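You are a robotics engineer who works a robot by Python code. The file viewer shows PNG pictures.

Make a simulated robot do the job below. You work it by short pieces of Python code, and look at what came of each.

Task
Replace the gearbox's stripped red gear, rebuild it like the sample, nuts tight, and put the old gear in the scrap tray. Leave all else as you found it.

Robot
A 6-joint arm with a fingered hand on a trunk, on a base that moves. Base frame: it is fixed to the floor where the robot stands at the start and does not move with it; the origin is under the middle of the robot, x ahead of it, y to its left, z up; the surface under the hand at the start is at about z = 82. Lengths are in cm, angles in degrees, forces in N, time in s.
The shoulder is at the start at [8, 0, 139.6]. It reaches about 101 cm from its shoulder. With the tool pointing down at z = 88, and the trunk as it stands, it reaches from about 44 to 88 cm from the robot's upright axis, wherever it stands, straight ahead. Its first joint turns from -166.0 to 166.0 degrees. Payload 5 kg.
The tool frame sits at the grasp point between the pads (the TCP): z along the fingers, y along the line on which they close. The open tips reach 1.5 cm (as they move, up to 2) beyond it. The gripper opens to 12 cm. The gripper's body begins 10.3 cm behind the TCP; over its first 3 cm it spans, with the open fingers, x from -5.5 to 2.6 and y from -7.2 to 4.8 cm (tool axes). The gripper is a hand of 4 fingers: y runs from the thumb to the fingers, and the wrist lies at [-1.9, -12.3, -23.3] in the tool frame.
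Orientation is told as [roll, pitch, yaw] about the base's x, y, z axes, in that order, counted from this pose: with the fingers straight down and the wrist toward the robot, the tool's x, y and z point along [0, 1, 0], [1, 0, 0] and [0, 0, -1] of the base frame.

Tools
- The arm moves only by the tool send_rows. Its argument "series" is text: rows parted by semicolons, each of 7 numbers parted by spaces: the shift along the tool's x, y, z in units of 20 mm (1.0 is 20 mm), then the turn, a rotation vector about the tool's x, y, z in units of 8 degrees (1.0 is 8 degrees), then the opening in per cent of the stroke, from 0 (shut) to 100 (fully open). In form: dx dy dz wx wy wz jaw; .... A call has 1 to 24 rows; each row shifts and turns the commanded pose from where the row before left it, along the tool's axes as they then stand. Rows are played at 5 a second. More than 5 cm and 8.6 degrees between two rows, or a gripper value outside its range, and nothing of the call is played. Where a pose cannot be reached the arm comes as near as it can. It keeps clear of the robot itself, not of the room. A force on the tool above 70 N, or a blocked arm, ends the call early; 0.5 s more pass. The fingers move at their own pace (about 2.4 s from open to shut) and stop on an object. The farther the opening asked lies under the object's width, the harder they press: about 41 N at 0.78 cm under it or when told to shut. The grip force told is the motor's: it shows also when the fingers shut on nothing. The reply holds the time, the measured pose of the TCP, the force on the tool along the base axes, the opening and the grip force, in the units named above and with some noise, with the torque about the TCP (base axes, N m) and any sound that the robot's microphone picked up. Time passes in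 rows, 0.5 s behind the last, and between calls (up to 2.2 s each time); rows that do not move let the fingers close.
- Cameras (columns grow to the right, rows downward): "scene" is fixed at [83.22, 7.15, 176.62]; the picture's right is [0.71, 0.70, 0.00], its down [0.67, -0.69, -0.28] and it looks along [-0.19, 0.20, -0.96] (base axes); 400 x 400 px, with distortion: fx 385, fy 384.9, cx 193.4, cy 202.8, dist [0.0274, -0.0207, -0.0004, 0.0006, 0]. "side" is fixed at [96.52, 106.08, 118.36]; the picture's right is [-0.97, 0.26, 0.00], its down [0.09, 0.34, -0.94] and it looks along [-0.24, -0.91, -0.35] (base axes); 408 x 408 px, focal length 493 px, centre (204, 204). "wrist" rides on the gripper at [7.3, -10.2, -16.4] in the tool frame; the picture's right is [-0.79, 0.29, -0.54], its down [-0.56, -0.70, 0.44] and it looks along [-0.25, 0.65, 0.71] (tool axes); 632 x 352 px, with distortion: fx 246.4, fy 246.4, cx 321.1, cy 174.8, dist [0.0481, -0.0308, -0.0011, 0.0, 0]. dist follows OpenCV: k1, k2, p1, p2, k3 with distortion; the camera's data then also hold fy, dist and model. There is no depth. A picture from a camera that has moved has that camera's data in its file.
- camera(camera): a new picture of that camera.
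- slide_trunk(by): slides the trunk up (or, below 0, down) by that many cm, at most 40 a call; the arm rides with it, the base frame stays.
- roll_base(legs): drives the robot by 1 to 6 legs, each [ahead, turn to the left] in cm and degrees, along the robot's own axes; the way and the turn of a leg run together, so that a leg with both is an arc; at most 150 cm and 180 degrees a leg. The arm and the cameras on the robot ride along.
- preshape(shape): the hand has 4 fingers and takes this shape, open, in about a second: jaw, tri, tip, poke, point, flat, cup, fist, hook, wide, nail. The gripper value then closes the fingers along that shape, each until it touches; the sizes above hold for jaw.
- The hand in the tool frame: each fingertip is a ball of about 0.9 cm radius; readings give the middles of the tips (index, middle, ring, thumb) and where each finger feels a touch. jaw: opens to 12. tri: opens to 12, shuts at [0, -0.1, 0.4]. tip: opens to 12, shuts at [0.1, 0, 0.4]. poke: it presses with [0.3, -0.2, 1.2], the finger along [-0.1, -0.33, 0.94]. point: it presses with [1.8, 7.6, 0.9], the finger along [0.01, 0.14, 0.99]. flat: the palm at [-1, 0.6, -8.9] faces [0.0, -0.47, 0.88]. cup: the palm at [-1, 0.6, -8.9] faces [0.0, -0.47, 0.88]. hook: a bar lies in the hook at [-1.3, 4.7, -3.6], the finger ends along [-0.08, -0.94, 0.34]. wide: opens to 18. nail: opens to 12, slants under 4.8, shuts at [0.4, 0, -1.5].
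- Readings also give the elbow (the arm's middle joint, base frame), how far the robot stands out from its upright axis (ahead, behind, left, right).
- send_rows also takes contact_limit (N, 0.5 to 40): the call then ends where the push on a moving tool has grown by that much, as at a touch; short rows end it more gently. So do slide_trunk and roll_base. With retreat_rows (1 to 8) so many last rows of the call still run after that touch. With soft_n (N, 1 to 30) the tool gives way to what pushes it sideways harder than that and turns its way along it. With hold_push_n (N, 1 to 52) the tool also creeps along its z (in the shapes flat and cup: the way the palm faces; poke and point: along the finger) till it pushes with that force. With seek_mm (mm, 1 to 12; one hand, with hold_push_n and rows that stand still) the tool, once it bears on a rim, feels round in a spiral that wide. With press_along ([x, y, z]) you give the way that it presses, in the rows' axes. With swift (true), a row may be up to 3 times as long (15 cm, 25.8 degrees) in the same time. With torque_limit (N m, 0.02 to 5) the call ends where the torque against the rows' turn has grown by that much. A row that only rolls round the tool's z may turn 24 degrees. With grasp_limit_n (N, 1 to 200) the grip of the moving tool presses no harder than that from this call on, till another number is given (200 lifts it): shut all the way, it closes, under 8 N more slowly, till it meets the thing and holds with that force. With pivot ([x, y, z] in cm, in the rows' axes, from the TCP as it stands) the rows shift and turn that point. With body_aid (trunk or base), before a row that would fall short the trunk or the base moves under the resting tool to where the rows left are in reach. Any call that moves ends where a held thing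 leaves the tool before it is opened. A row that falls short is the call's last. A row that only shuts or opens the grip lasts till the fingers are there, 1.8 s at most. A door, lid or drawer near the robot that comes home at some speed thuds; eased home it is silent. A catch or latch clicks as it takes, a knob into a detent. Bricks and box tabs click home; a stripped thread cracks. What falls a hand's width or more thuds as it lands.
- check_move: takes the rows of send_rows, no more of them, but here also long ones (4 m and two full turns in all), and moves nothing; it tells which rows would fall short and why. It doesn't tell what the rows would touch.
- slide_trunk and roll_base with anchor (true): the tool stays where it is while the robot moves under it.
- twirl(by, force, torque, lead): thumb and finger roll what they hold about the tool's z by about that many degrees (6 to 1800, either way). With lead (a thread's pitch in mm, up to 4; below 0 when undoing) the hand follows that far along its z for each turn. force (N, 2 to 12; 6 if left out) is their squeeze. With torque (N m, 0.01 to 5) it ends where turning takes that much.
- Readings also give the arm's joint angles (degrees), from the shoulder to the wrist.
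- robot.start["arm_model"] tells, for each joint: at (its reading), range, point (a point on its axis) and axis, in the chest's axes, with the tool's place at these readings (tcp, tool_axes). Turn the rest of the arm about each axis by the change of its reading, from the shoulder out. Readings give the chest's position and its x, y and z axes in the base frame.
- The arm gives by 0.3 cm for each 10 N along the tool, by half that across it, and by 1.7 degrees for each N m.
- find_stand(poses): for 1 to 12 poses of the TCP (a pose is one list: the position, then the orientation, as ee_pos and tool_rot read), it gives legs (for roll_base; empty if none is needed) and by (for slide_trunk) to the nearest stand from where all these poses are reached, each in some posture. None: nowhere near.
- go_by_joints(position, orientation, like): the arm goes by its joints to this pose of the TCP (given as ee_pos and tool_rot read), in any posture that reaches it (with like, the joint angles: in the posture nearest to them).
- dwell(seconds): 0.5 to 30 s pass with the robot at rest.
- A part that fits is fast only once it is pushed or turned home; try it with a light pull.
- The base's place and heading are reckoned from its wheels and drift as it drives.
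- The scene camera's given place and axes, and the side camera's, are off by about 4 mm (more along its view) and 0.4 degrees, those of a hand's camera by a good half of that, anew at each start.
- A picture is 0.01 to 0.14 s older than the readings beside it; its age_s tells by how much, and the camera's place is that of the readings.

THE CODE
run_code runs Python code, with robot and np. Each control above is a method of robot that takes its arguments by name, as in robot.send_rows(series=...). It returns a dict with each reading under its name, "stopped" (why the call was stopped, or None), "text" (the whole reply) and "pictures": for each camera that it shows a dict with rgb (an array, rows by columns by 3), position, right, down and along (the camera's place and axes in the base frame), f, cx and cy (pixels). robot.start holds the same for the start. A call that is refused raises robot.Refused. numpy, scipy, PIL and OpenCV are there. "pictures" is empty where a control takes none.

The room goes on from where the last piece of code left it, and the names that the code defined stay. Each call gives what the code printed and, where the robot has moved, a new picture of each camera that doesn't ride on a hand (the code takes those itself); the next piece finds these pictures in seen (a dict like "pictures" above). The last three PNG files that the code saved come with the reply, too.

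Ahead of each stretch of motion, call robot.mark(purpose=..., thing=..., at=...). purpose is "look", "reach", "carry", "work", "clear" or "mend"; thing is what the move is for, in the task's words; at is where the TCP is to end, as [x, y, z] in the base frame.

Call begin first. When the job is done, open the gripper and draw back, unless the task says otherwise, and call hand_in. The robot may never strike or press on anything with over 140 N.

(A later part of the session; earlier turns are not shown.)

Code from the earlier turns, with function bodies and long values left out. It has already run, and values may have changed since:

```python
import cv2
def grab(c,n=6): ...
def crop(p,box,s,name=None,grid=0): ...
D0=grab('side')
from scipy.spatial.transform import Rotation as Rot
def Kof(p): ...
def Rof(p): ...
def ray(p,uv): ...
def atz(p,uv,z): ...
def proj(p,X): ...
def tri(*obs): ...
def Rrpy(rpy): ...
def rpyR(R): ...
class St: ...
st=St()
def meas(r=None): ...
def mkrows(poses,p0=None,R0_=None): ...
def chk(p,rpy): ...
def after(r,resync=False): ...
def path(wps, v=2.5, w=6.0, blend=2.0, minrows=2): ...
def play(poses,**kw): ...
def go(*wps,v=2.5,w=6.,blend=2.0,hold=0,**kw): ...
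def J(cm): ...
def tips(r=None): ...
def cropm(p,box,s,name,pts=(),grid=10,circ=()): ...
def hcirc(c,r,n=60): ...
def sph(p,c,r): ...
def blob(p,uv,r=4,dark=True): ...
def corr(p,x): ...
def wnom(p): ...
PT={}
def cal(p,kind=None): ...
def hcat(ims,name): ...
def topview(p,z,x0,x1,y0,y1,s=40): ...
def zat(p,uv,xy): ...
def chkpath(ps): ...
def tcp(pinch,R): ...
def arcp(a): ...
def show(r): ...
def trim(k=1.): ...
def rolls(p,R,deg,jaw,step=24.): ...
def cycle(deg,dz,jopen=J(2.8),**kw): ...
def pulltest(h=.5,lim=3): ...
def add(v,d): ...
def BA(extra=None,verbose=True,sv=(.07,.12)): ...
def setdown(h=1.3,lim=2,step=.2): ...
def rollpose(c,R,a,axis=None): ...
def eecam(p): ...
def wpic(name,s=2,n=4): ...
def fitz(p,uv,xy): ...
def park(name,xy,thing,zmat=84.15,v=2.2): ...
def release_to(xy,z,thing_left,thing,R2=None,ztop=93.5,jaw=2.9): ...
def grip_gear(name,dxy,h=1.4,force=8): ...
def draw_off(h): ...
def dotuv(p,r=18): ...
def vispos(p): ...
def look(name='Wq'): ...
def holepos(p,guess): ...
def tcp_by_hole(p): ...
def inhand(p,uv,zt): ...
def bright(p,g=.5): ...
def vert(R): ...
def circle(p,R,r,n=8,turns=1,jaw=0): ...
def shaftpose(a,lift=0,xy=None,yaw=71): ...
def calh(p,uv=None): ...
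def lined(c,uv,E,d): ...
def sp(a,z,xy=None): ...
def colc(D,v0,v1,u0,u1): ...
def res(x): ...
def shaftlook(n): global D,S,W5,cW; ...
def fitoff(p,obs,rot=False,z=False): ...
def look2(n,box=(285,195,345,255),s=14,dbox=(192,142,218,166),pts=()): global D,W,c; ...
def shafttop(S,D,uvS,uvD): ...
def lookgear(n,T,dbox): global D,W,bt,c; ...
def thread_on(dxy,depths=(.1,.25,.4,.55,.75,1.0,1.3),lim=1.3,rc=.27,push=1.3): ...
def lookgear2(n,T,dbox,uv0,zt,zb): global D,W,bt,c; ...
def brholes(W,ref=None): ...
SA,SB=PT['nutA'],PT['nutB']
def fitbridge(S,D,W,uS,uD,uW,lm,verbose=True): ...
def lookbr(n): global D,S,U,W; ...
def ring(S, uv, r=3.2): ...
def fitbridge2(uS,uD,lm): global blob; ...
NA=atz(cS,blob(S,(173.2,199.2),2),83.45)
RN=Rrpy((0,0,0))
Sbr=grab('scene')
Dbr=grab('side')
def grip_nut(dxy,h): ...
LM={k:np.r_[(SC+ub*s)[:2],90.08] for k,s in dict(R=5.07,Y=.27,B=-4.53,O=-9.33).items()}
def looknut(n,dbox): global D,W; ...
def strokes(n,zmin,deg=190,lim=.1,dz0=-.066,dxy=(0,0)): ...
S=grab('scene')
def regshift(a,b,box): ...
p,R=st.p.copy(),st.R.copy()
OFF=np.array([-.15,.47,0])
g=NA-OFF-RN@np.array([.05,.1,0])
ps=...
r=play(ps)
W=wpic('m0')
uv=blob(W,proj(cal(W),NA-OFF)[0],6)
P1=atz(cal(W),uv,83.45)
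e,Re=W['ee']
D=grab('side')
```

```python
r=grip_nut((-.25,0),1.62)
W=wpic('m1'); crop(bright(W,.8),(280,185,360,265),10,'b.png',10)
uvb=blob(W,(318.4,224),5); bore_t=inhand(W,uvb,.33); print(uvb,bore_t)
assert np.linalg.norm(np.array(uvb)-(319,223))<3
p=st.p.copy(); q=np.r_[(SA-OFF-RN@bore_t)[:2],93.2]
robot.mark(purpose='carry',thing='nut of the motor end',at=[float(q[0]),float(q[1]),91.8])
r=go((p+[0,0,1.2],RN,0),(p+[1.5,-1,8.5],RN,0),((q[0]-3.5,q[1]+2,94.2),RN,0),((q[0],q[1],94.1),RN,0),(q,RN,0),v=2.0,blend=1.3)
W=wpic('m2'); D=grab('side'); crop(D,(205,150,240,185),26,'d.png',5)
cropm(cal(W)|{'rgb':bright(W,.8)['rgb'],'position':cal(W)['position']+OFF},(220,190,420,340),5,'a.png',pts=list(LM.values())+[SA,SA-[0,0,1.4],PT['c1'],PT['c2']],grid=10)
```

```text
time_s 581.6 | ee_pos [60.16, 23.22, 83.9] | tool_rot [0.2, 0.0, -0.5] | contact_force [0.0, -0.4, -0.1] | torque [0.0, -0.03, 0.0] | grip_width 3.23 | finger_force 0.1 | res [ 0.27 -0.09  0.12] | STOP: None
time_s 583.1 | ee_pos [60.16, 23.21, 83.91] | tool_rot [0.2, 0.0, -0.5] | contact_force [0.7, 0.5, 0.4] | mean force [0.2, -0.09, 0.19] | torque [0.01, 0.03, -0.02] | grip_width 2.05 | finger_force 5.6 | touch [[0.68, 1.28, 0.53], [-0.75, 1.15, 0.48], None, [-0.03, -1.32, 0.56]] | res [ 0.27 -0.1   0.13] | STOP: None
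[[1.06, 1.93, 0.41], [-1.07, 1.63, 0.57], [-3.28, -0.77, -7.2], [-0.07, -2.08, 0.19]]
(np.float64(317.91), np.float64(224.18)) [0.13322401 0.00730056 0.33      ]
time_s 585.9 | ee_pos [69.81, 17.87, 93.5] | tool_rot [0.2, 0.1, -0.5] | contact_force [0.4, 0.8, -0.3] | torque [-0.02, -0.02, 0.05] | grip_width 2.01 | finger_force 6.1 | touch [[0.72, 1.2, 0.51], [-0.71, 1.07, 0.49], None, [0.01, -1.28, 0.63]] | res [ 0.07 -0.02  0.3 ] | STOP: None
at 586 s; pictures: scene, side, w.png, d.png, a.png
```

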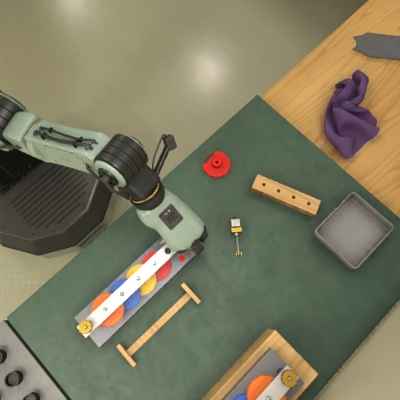

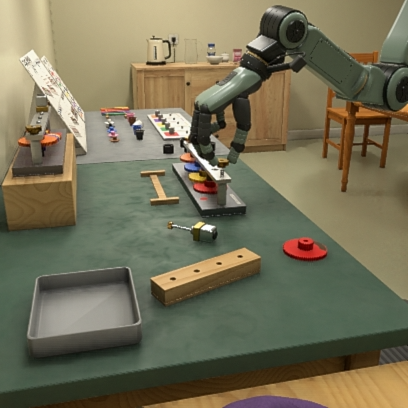

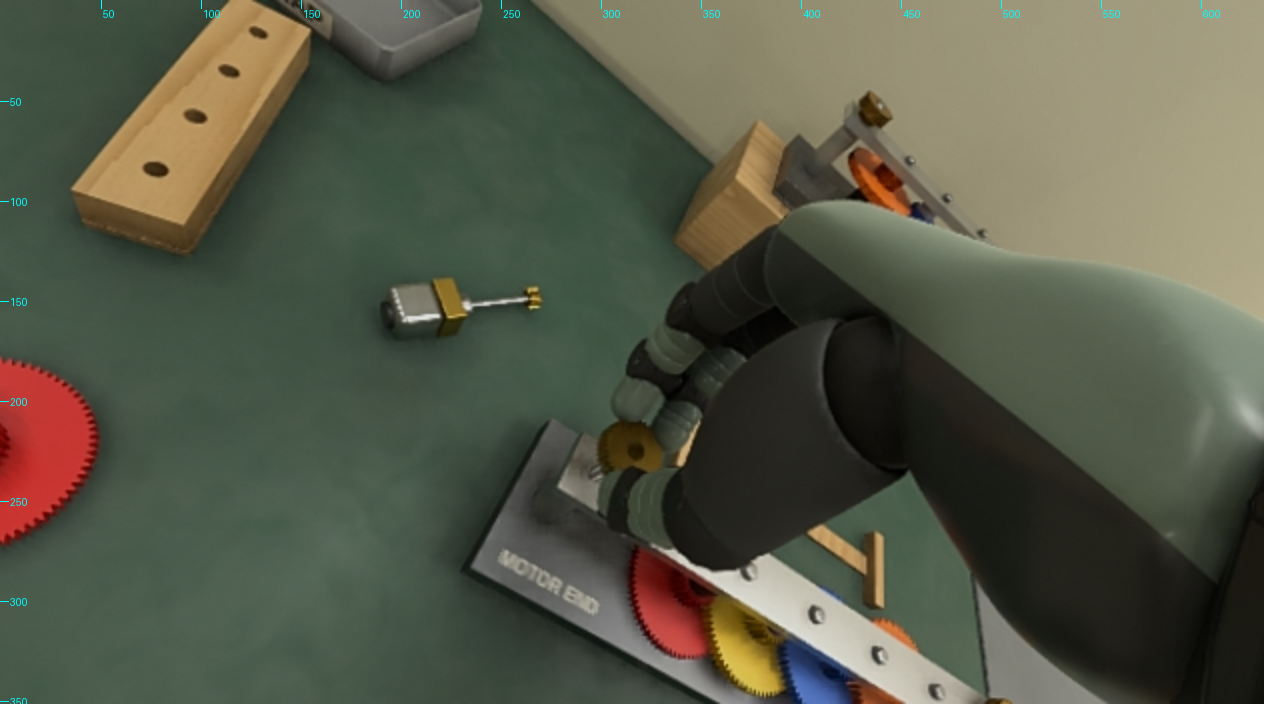

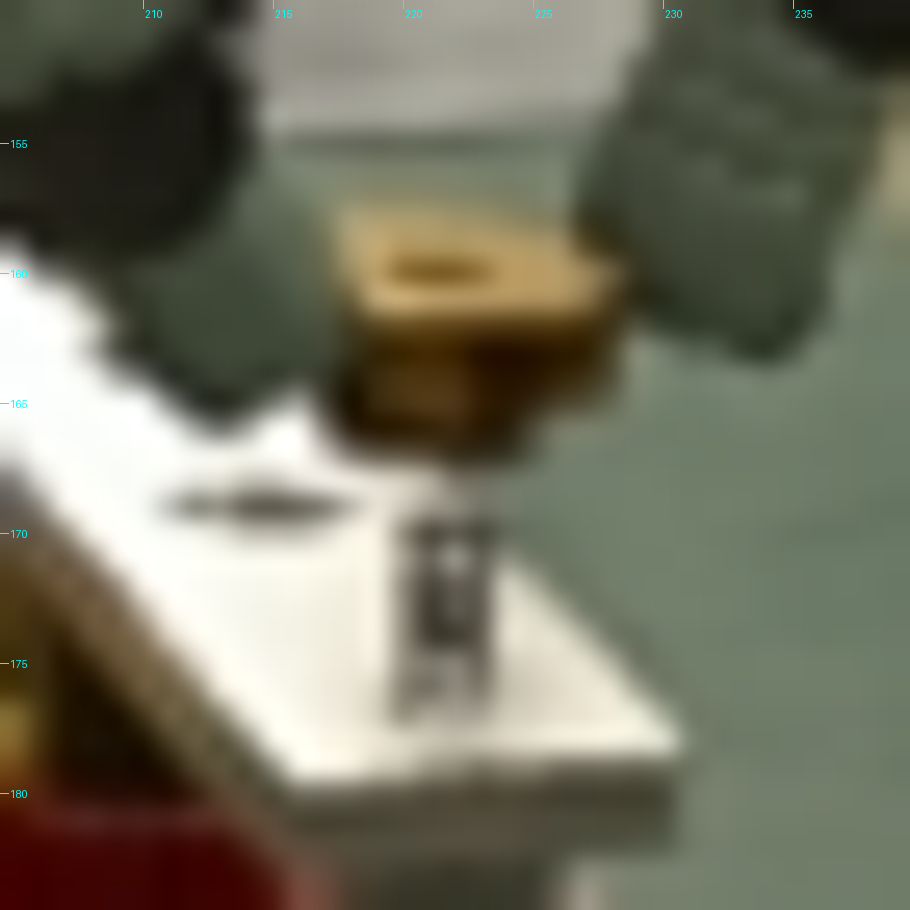

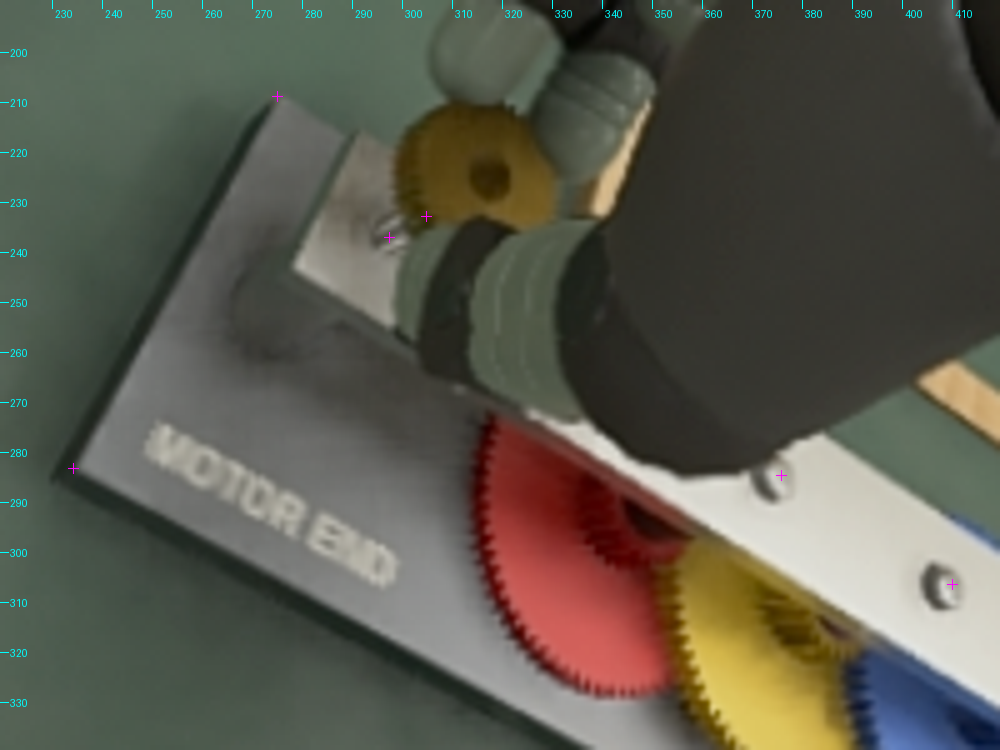

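```python
p=st.p+[-.08,.03,0]; R=RN
r=play([(p-[0,0,z],R,0) for z in (.15,.35,.5,.65,.8,1.0,1.2,1.4,1.55,1.7,1.85)],contact_limit=1.5)
looknut('m3',(205,152,235,182))
```

```text
time_s 587.1 | ee_pos [69.85, 18.04, 93.19] | tool_rot [0.2, 0.0, -0.5] | contact_force [-0.1, 0.6, 0.4] | torque [0.01, 0.03, 0.0] | grip_width 2.01 | finger_force 5.9 | touch [[0.71, 1.16, 0.42], [-0.61, 1.19, 0.51], None, [0.0, -1.37, 0.65]] | res [0. 0. 0.] | STOP: stopped in row 4: the force on the tool changed by as much as was asked; the commanded pose now lies on the row's line, as far along as the tool got
at 587 s; pictures: scene, side, w.png, a.png, d.png
```

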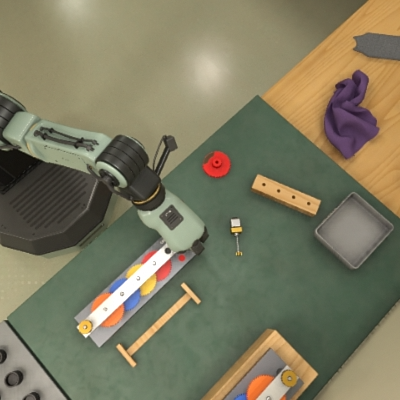

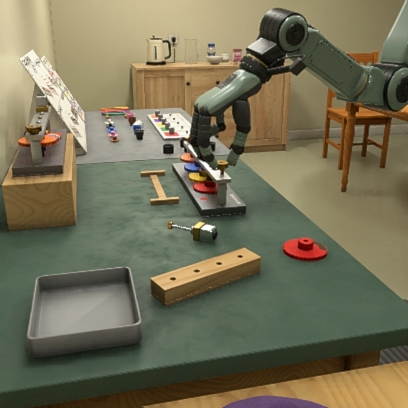

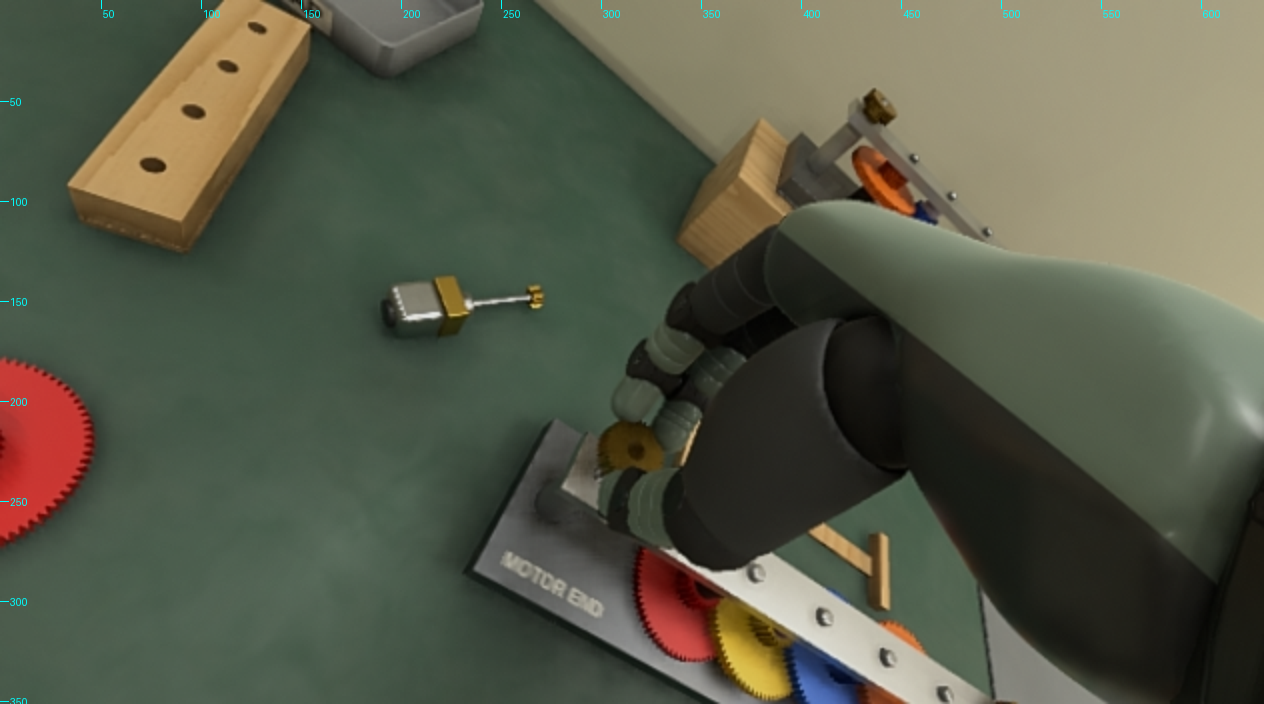

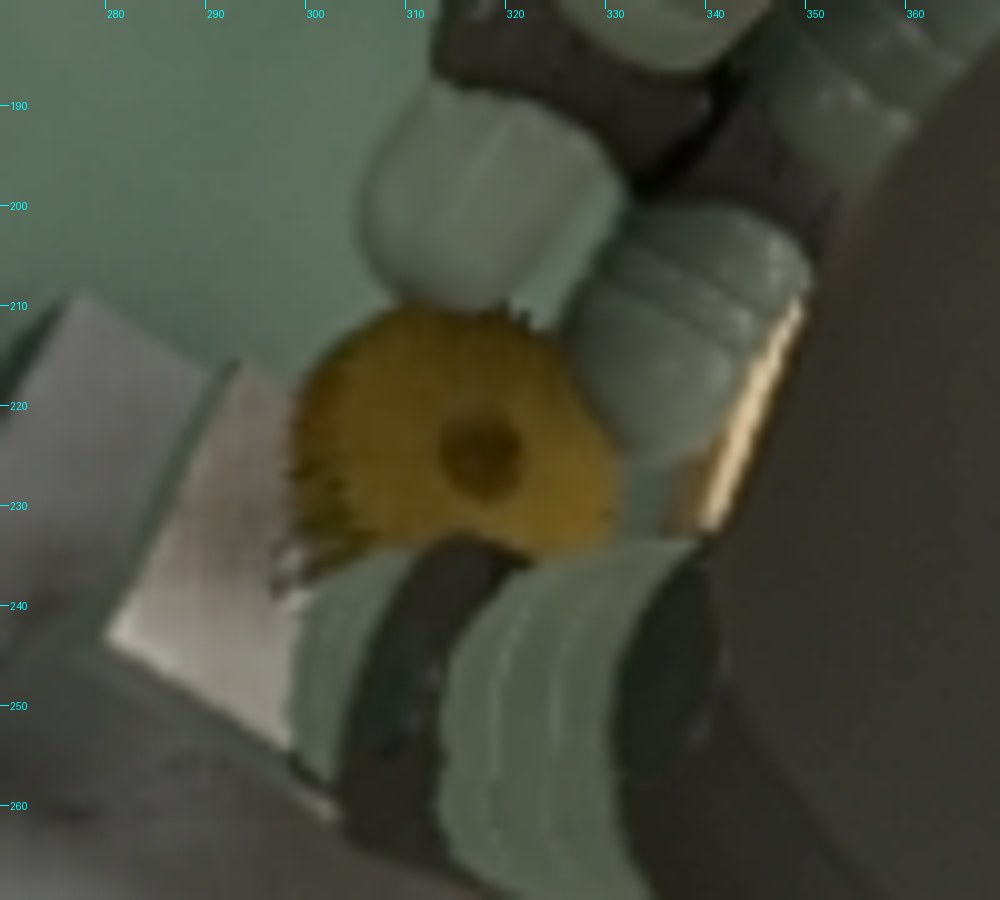

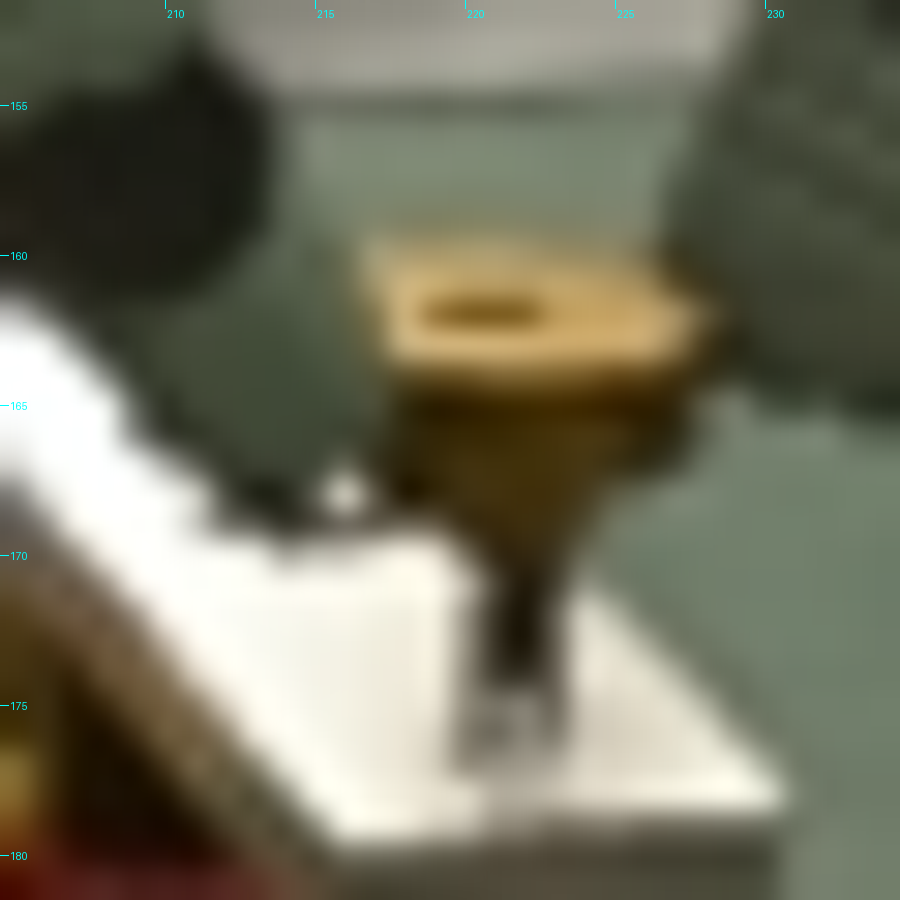

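```python
st.R=RN.copy(); p=st.p+[-.25,-.02,0]; R=RN
r=play([((st.p+p)/2+[0,0,.08],R,0),(p+[0,0,.06],R,0)]+[(p-[0,0,z],R,0) for z in (.05,.2,.35,.55,.75,.9,1.05,1.2,1.35)],contact_limit=1.5)
looknut('m4',(205,152,235,182))
```

```text
time_s 588.5 | ee_pos [69.63, 17.95, 93.12] | tool_rot [0.2, 0.0, -0.5] | contact_force [-0.3, -0.3, -0.1] | torque [0.05, -0.01, -0.01] | grip_width 2.07 | finger_force 6.0 | touch [[0.77, 1.26, 0.52], [-0.7, 1.17, 0.49], None, [0.03, -1.21, 0.6]] | res [0. 0. 0.] | STOP: stopped in row 5: the force on the tool changed by as much as was asked; the commanded pose now lies on the row's line, as far along as the tool got
at 589 s; pictures: scene, side, w.png, a.png, d.png
```

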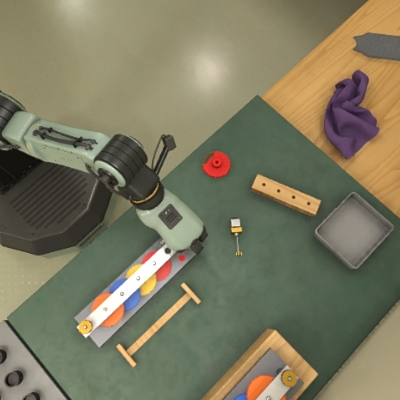

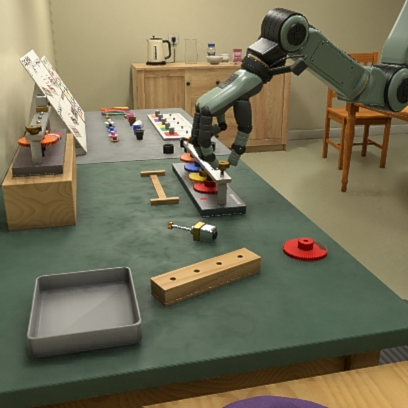

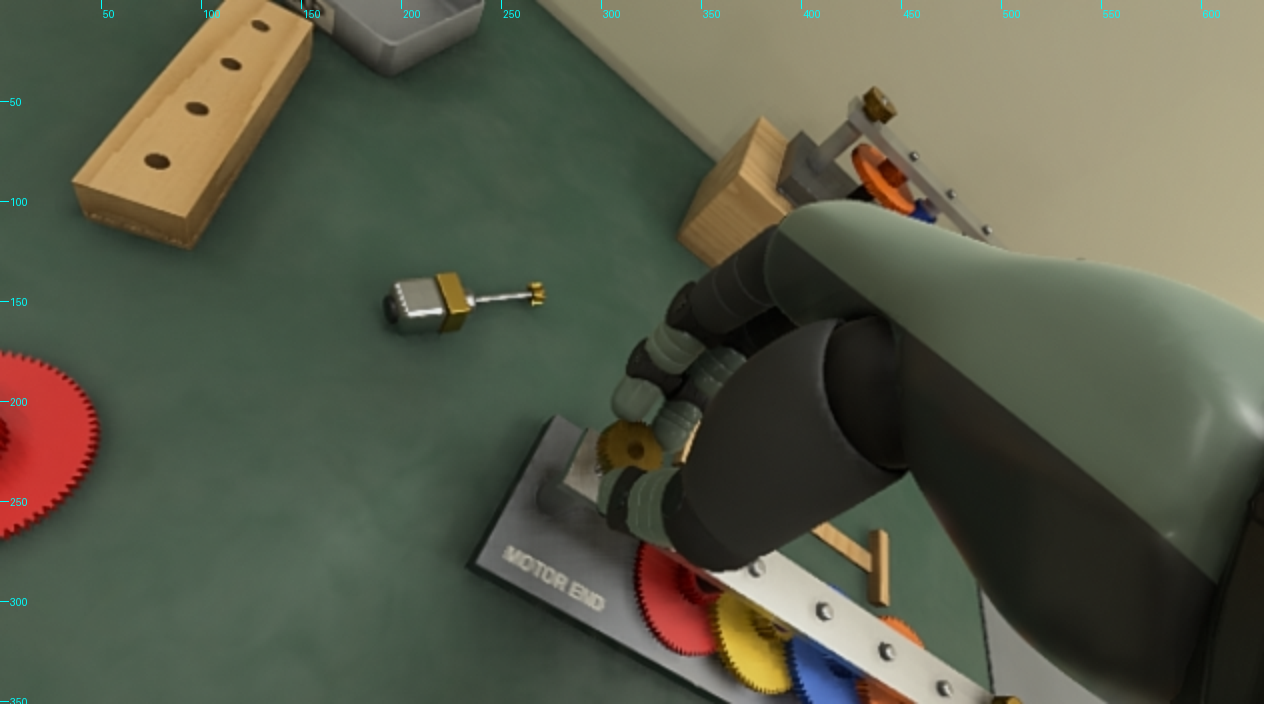

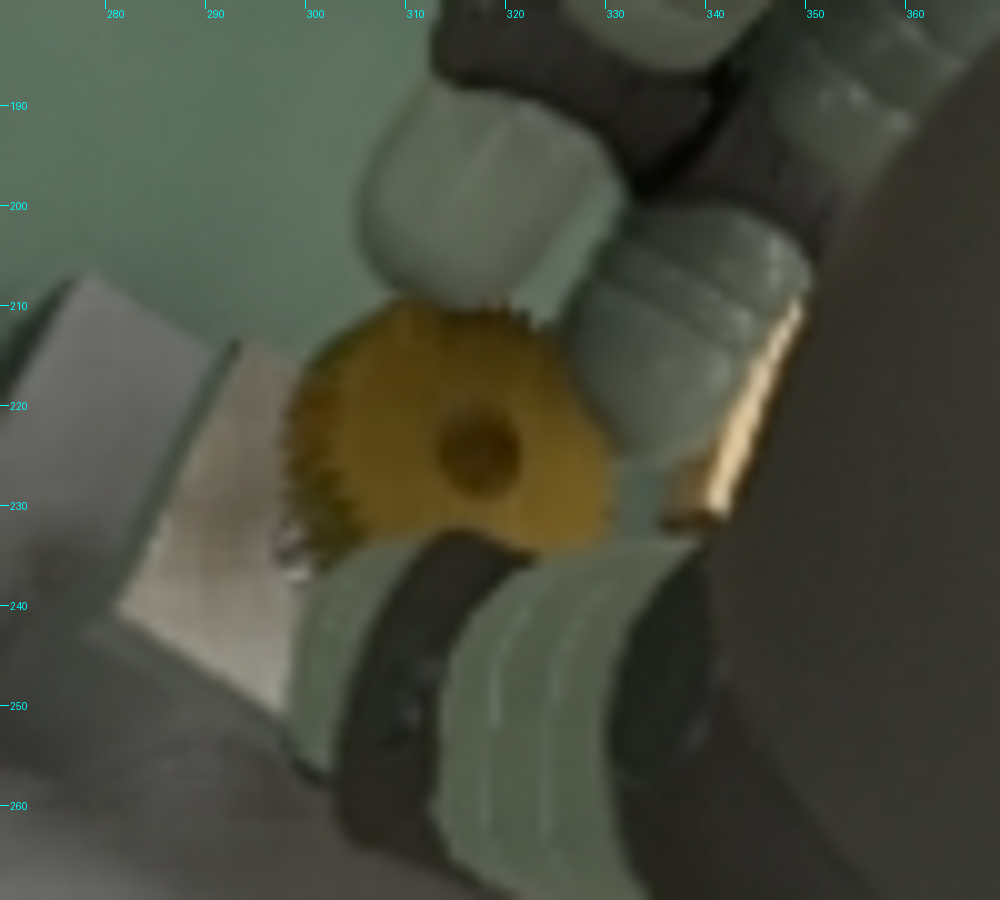

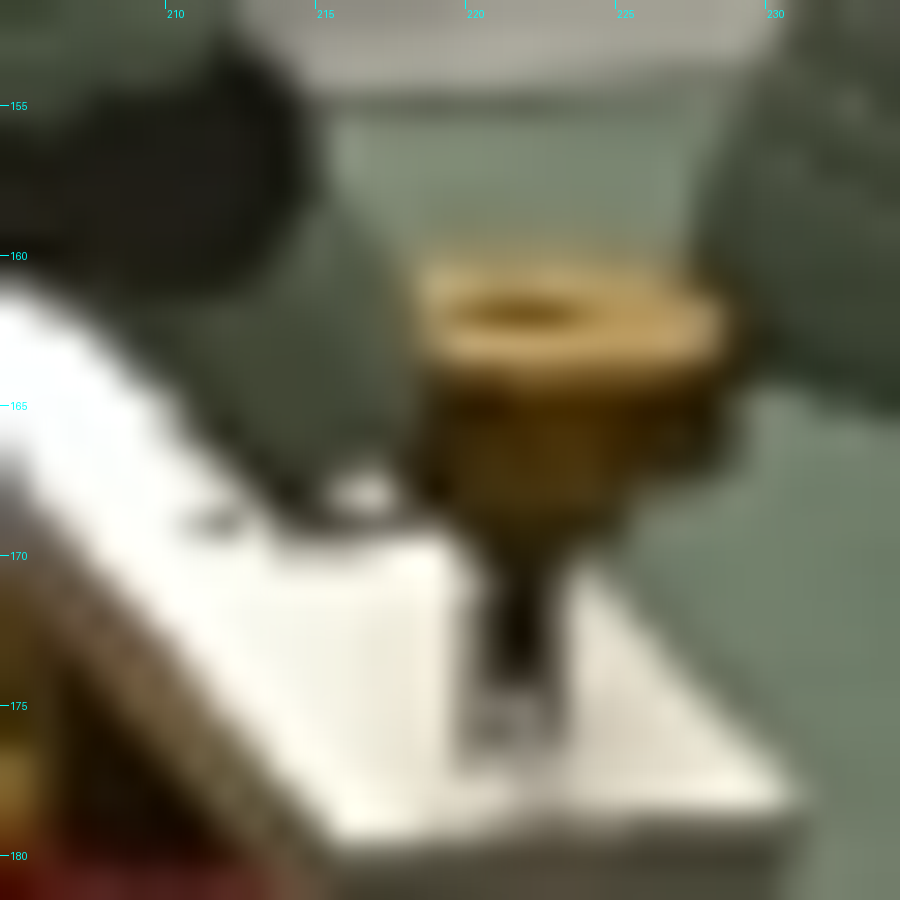

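```python
st.R=RN.copy(); p=st.p+[-.04,.04,0]; R=RN
r=play(circle(p,R,.2,10,1.5)+[(p,R,0)]*2,hold_push_n=1.5); st.p=np.r_[p[:2],st.p[2]]; st.R=RN.copy()
looknut('m5',(205,152,235,182))
```

```text
time_s 590.2 | ee_pos [69.55, 18.04, 93.11] | tool_rot [0.2, 0.0, -0.5] | contact_force [3.0, -0.1, -1.3] | torque [-0.04, -0.03, 0.03] | grip_width 1.65 | finger_force 8.3 | touch [[0.42, 0.85, 0.55], [-0.71, 0.84, 1.04], None, None] | res [0. 0. 0.] | STOP: stopped in row 6: the held thing left the tool; the commanded pose is now the measured one
at 591 s; pictures: scene, side, w.png, a.png, d.png
```

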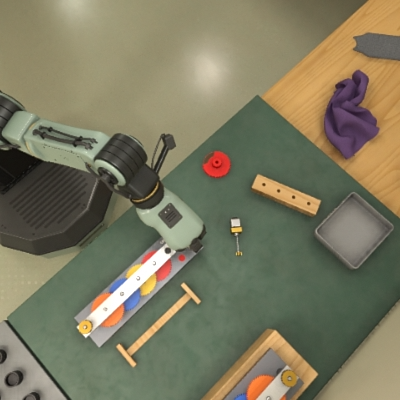

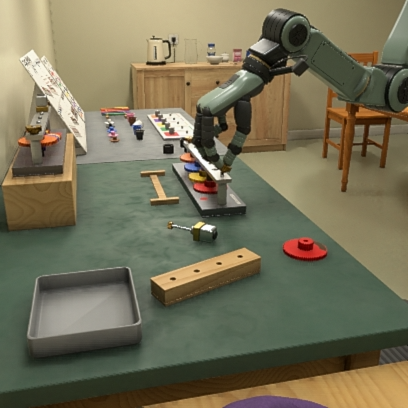

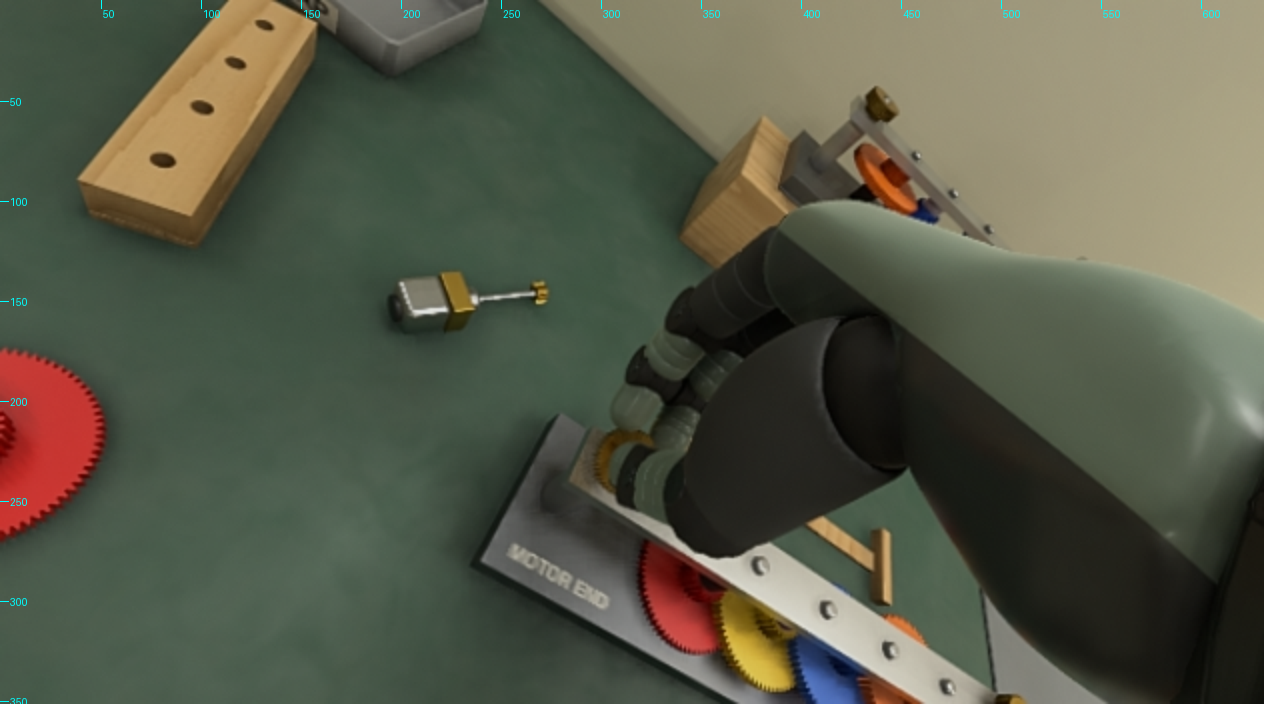

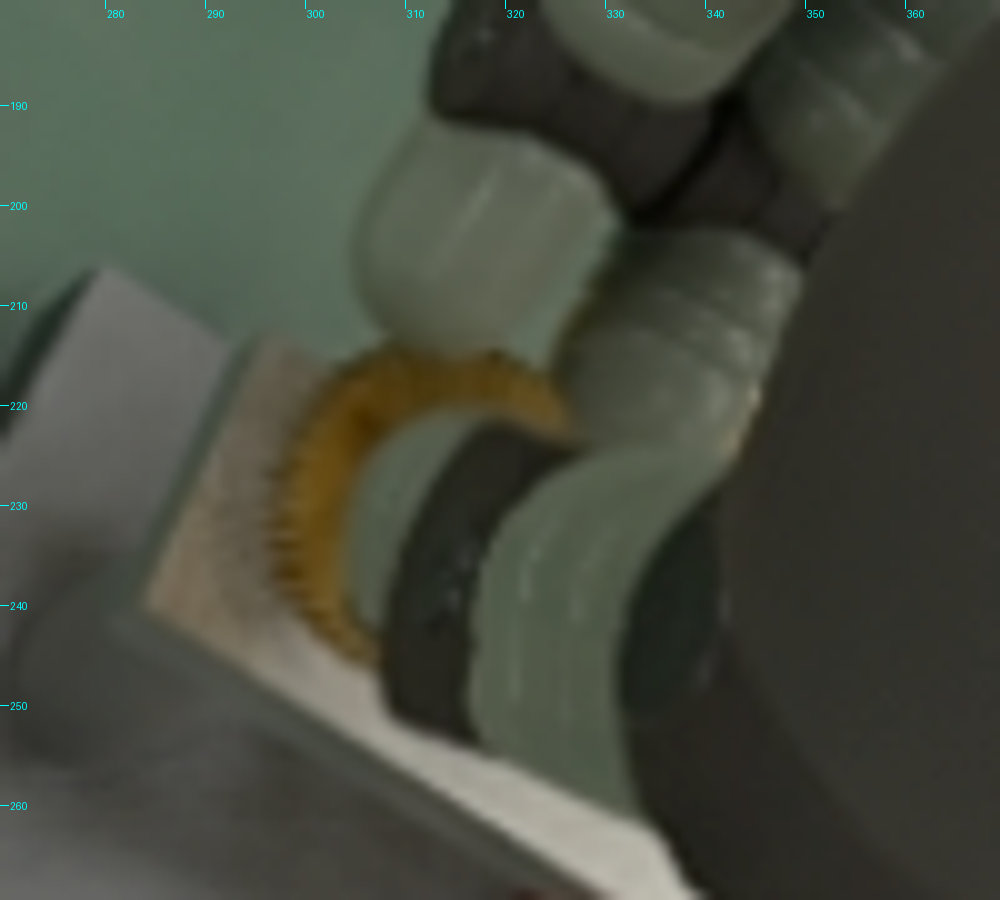

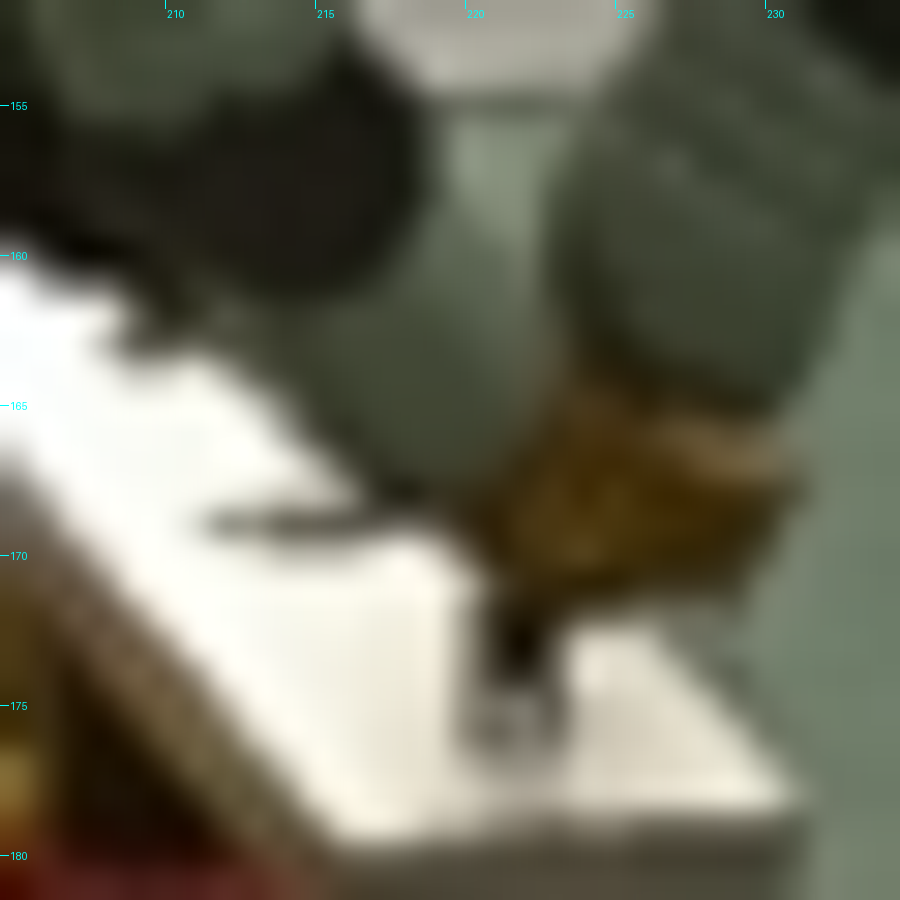

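```python
W=wpic('m6',n=10); D=grab('side',12); print(st.last['text'])
x,c=fitoff(W,[(PT['c1'],(280.3,206.3)),(PT['c2'],(238.3,280.3))],z=True); e,Re=W['ee']; print('tcp',e+x[:3], 'tips',(np.array(st.last['fingertips'])@Re.T+e+x[:3]).round(2))
def nutmodel(Bc,tx,ty):
    Q=Rot.from_euler('yx',[tx,ty],degrees=True).as_matrix(); a=np.linspace(0,2*np.pi,60); C=np.c_[np.cos(a),np.sin(a),0*a]
    return [(C*r+[0,0,h])@Q.T+Bc for r,h in ((1.4,1.3),(1.4,.55),(.75,0),(.45,1.3))]
M=nutmodel(np.array([69.6,18.5,90.9]),-24,0)
cropm(c|{'rgb':bright(W,.6)['rgb']},(285,200,345,260),15,'a.png',circ=M,grid=5)
cropm(cal(D)|{'rgb':bright(D,.6)['rgb']},(208,155,236,180),34,'d.png',circ=M,pts=[SA],grid=5)
```

```text
time_s: 590.2
ee_pos: [69.55, 18.04, 93.11]
tool_rot: [0.2, 0.0, -0.5]
contact_force: [3.0, -0.1, -1.3]
torque: [-0.04, -0.03, 0.03]
grip_width: 1.65
finger_force: 8.3
shape: tri
fingertips: [[1.15, 1.49, 0.37], [-1.1, 1.34, 0.41], [-3.46, -0.49, -7.88], [0.12, -1.03, 0.02]]
touch: [[0.42, 0.85, 0.55], [-0.71, 0.84, 1.04], -, -]
joint angles: [-18.6, 23.4, 0.0, 94.9, -11.0, -82.9, 16.8]
elbow: [26.89, 6.2, 103.81]
joints allow a turn about the tool's z of: [110.0, -130.0]
trunk travel left (down, up): [-67.3, 16.7]
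robot x, y, heading: [0.06, 0.03, -0.3]
stands out: [75.6, 29.6, 33.8, 33.8]
chest position: [0.4, -0.1, 139.41]
chest axes: [[1.0, -0.0043, -0.0006], [0.0043, 1.0, -0.0002], [0.0006, 0.0002, 1.0]]
stopped in row 6: the held thing left the tool; the commanded pose is now the measured one
off [-0.06  0.48 -0.2   0.  ] res [-1.1 -0.3  0.9  0.3 -0.4  0. ]
tcp [69.47956356 18.52956582 92.86163933] tips [[ 70.98  19.67  92.5 ]
 [ 70.81  17.42  92.45]
 [ 68.95  15.03 100.72]
 [ 68.45  18.66  92.84]]
at 591 s; pictures: w.png, a.png, d.png
```

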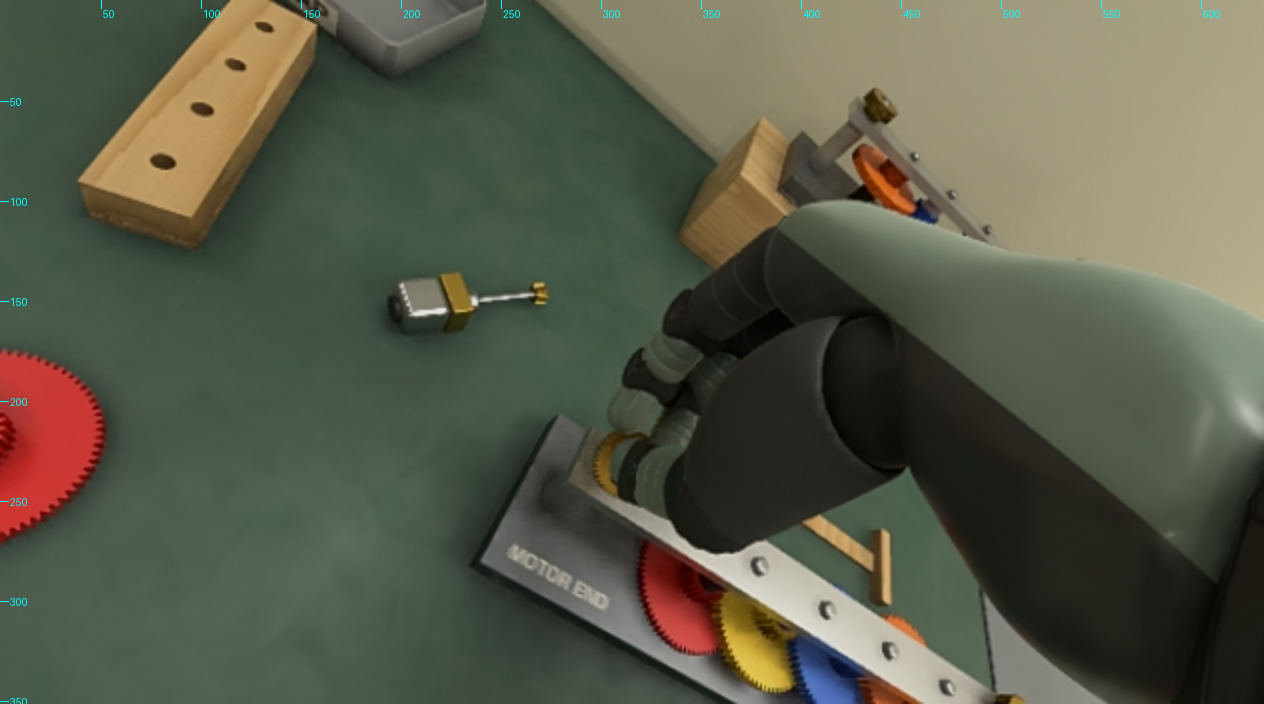

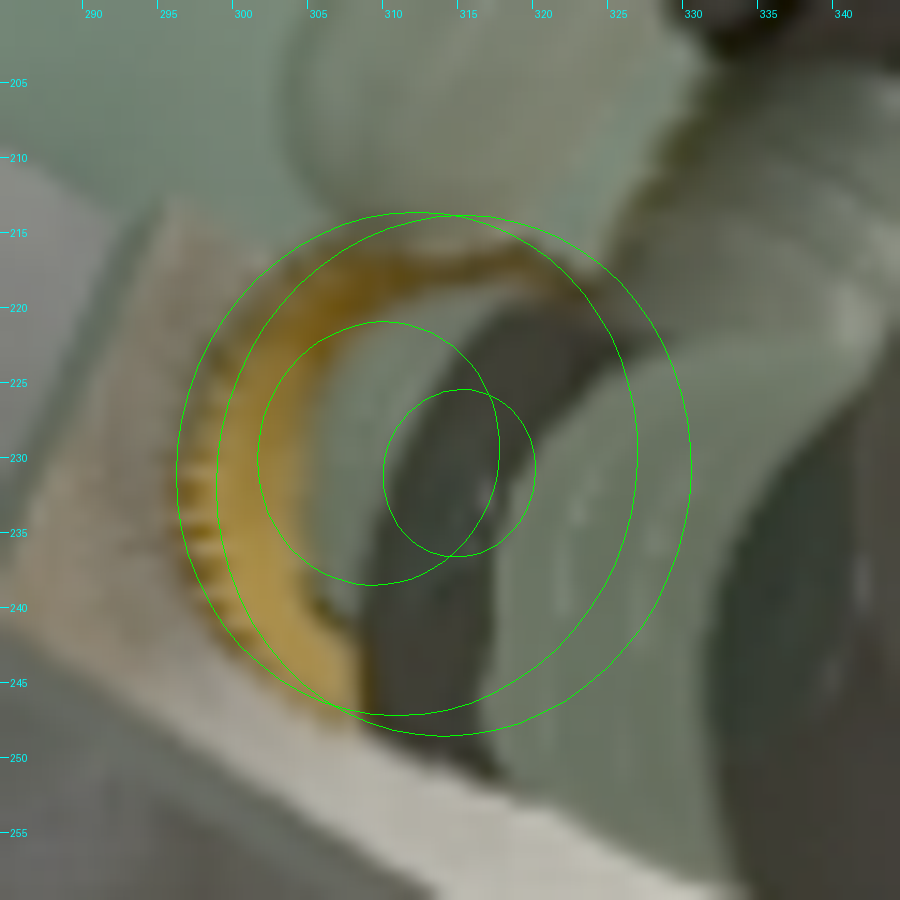

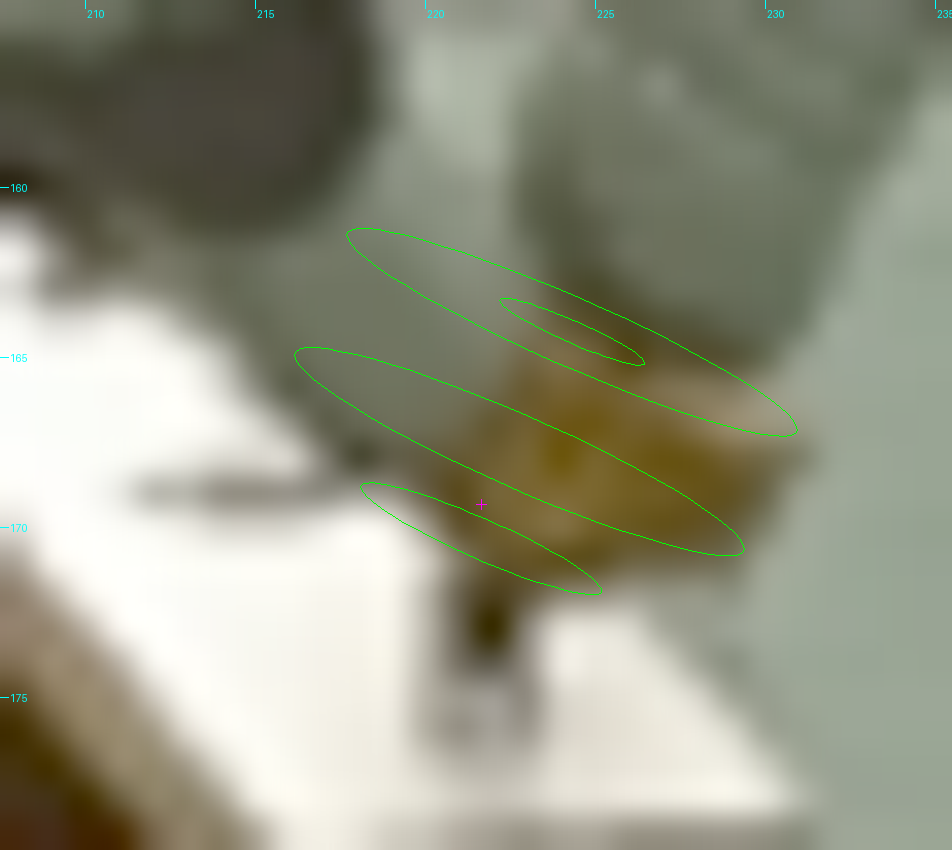

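```python
import inspect
print(st.p, rpyR(st.R), st.jaw)
print(st.last['text'])
```

```text
[69.59 17.99 93.11] [0. 0. 0.] 0
time_s: 590.2
ee_pos: [69.55, 18.04, 93.11]
tool_rot: [0.2, 0.0, -0.5]
contact_force: [3.0, -0.1, -1.3]
torque: [-0.04, -0.03, 0.03]
grip_width: 1.65
finger_force: 8.3
shape: tri
fingertips: [[1.15, 1.49, 0.37], [-1.1, 1.34, 0.41], [-3.46, -0.49, -7.88], [0.12, -1.03, 0.02]]
touch: [[0.42, 0.85, 0.55], [-0.71, 0.84, 1.04], -, -]
joint angles: [-18.6, 23.4, 0.0, 94.9, -11.0, -82.9, 16.8]
elbow: [26.89, 6.2, 103.81]
joints allow a turn about the tool's z of: [110.0, -130.0]
trunk travel left (down, up): [-67.3, 16.7]
robot x, y, heading: [0.06, 0.03, -0.3]
stands out: [75.6, 29.6, 33.8, 33.8]
chest position: [0.4, -0.1, 139.41]
chest axes: [[1.0, -0.0043, -0.0006], [0.0043, 1.0, -0.0002], [0.0006, 0.0002, 1.0]]
stopped in row 6: the held thing left the tool; the commanded pose is now the measured one
at 591 s; pictures: none, as the robot has not moved
```

```python
looknut('nutA_c0',(195,140,245,190))
print(st.p,meas()[0])
```

```text
[69.59 17.99 93.11] [69.55 18.04 93.11]
at 591 s; pictures: w.png, a.png, d.png
```

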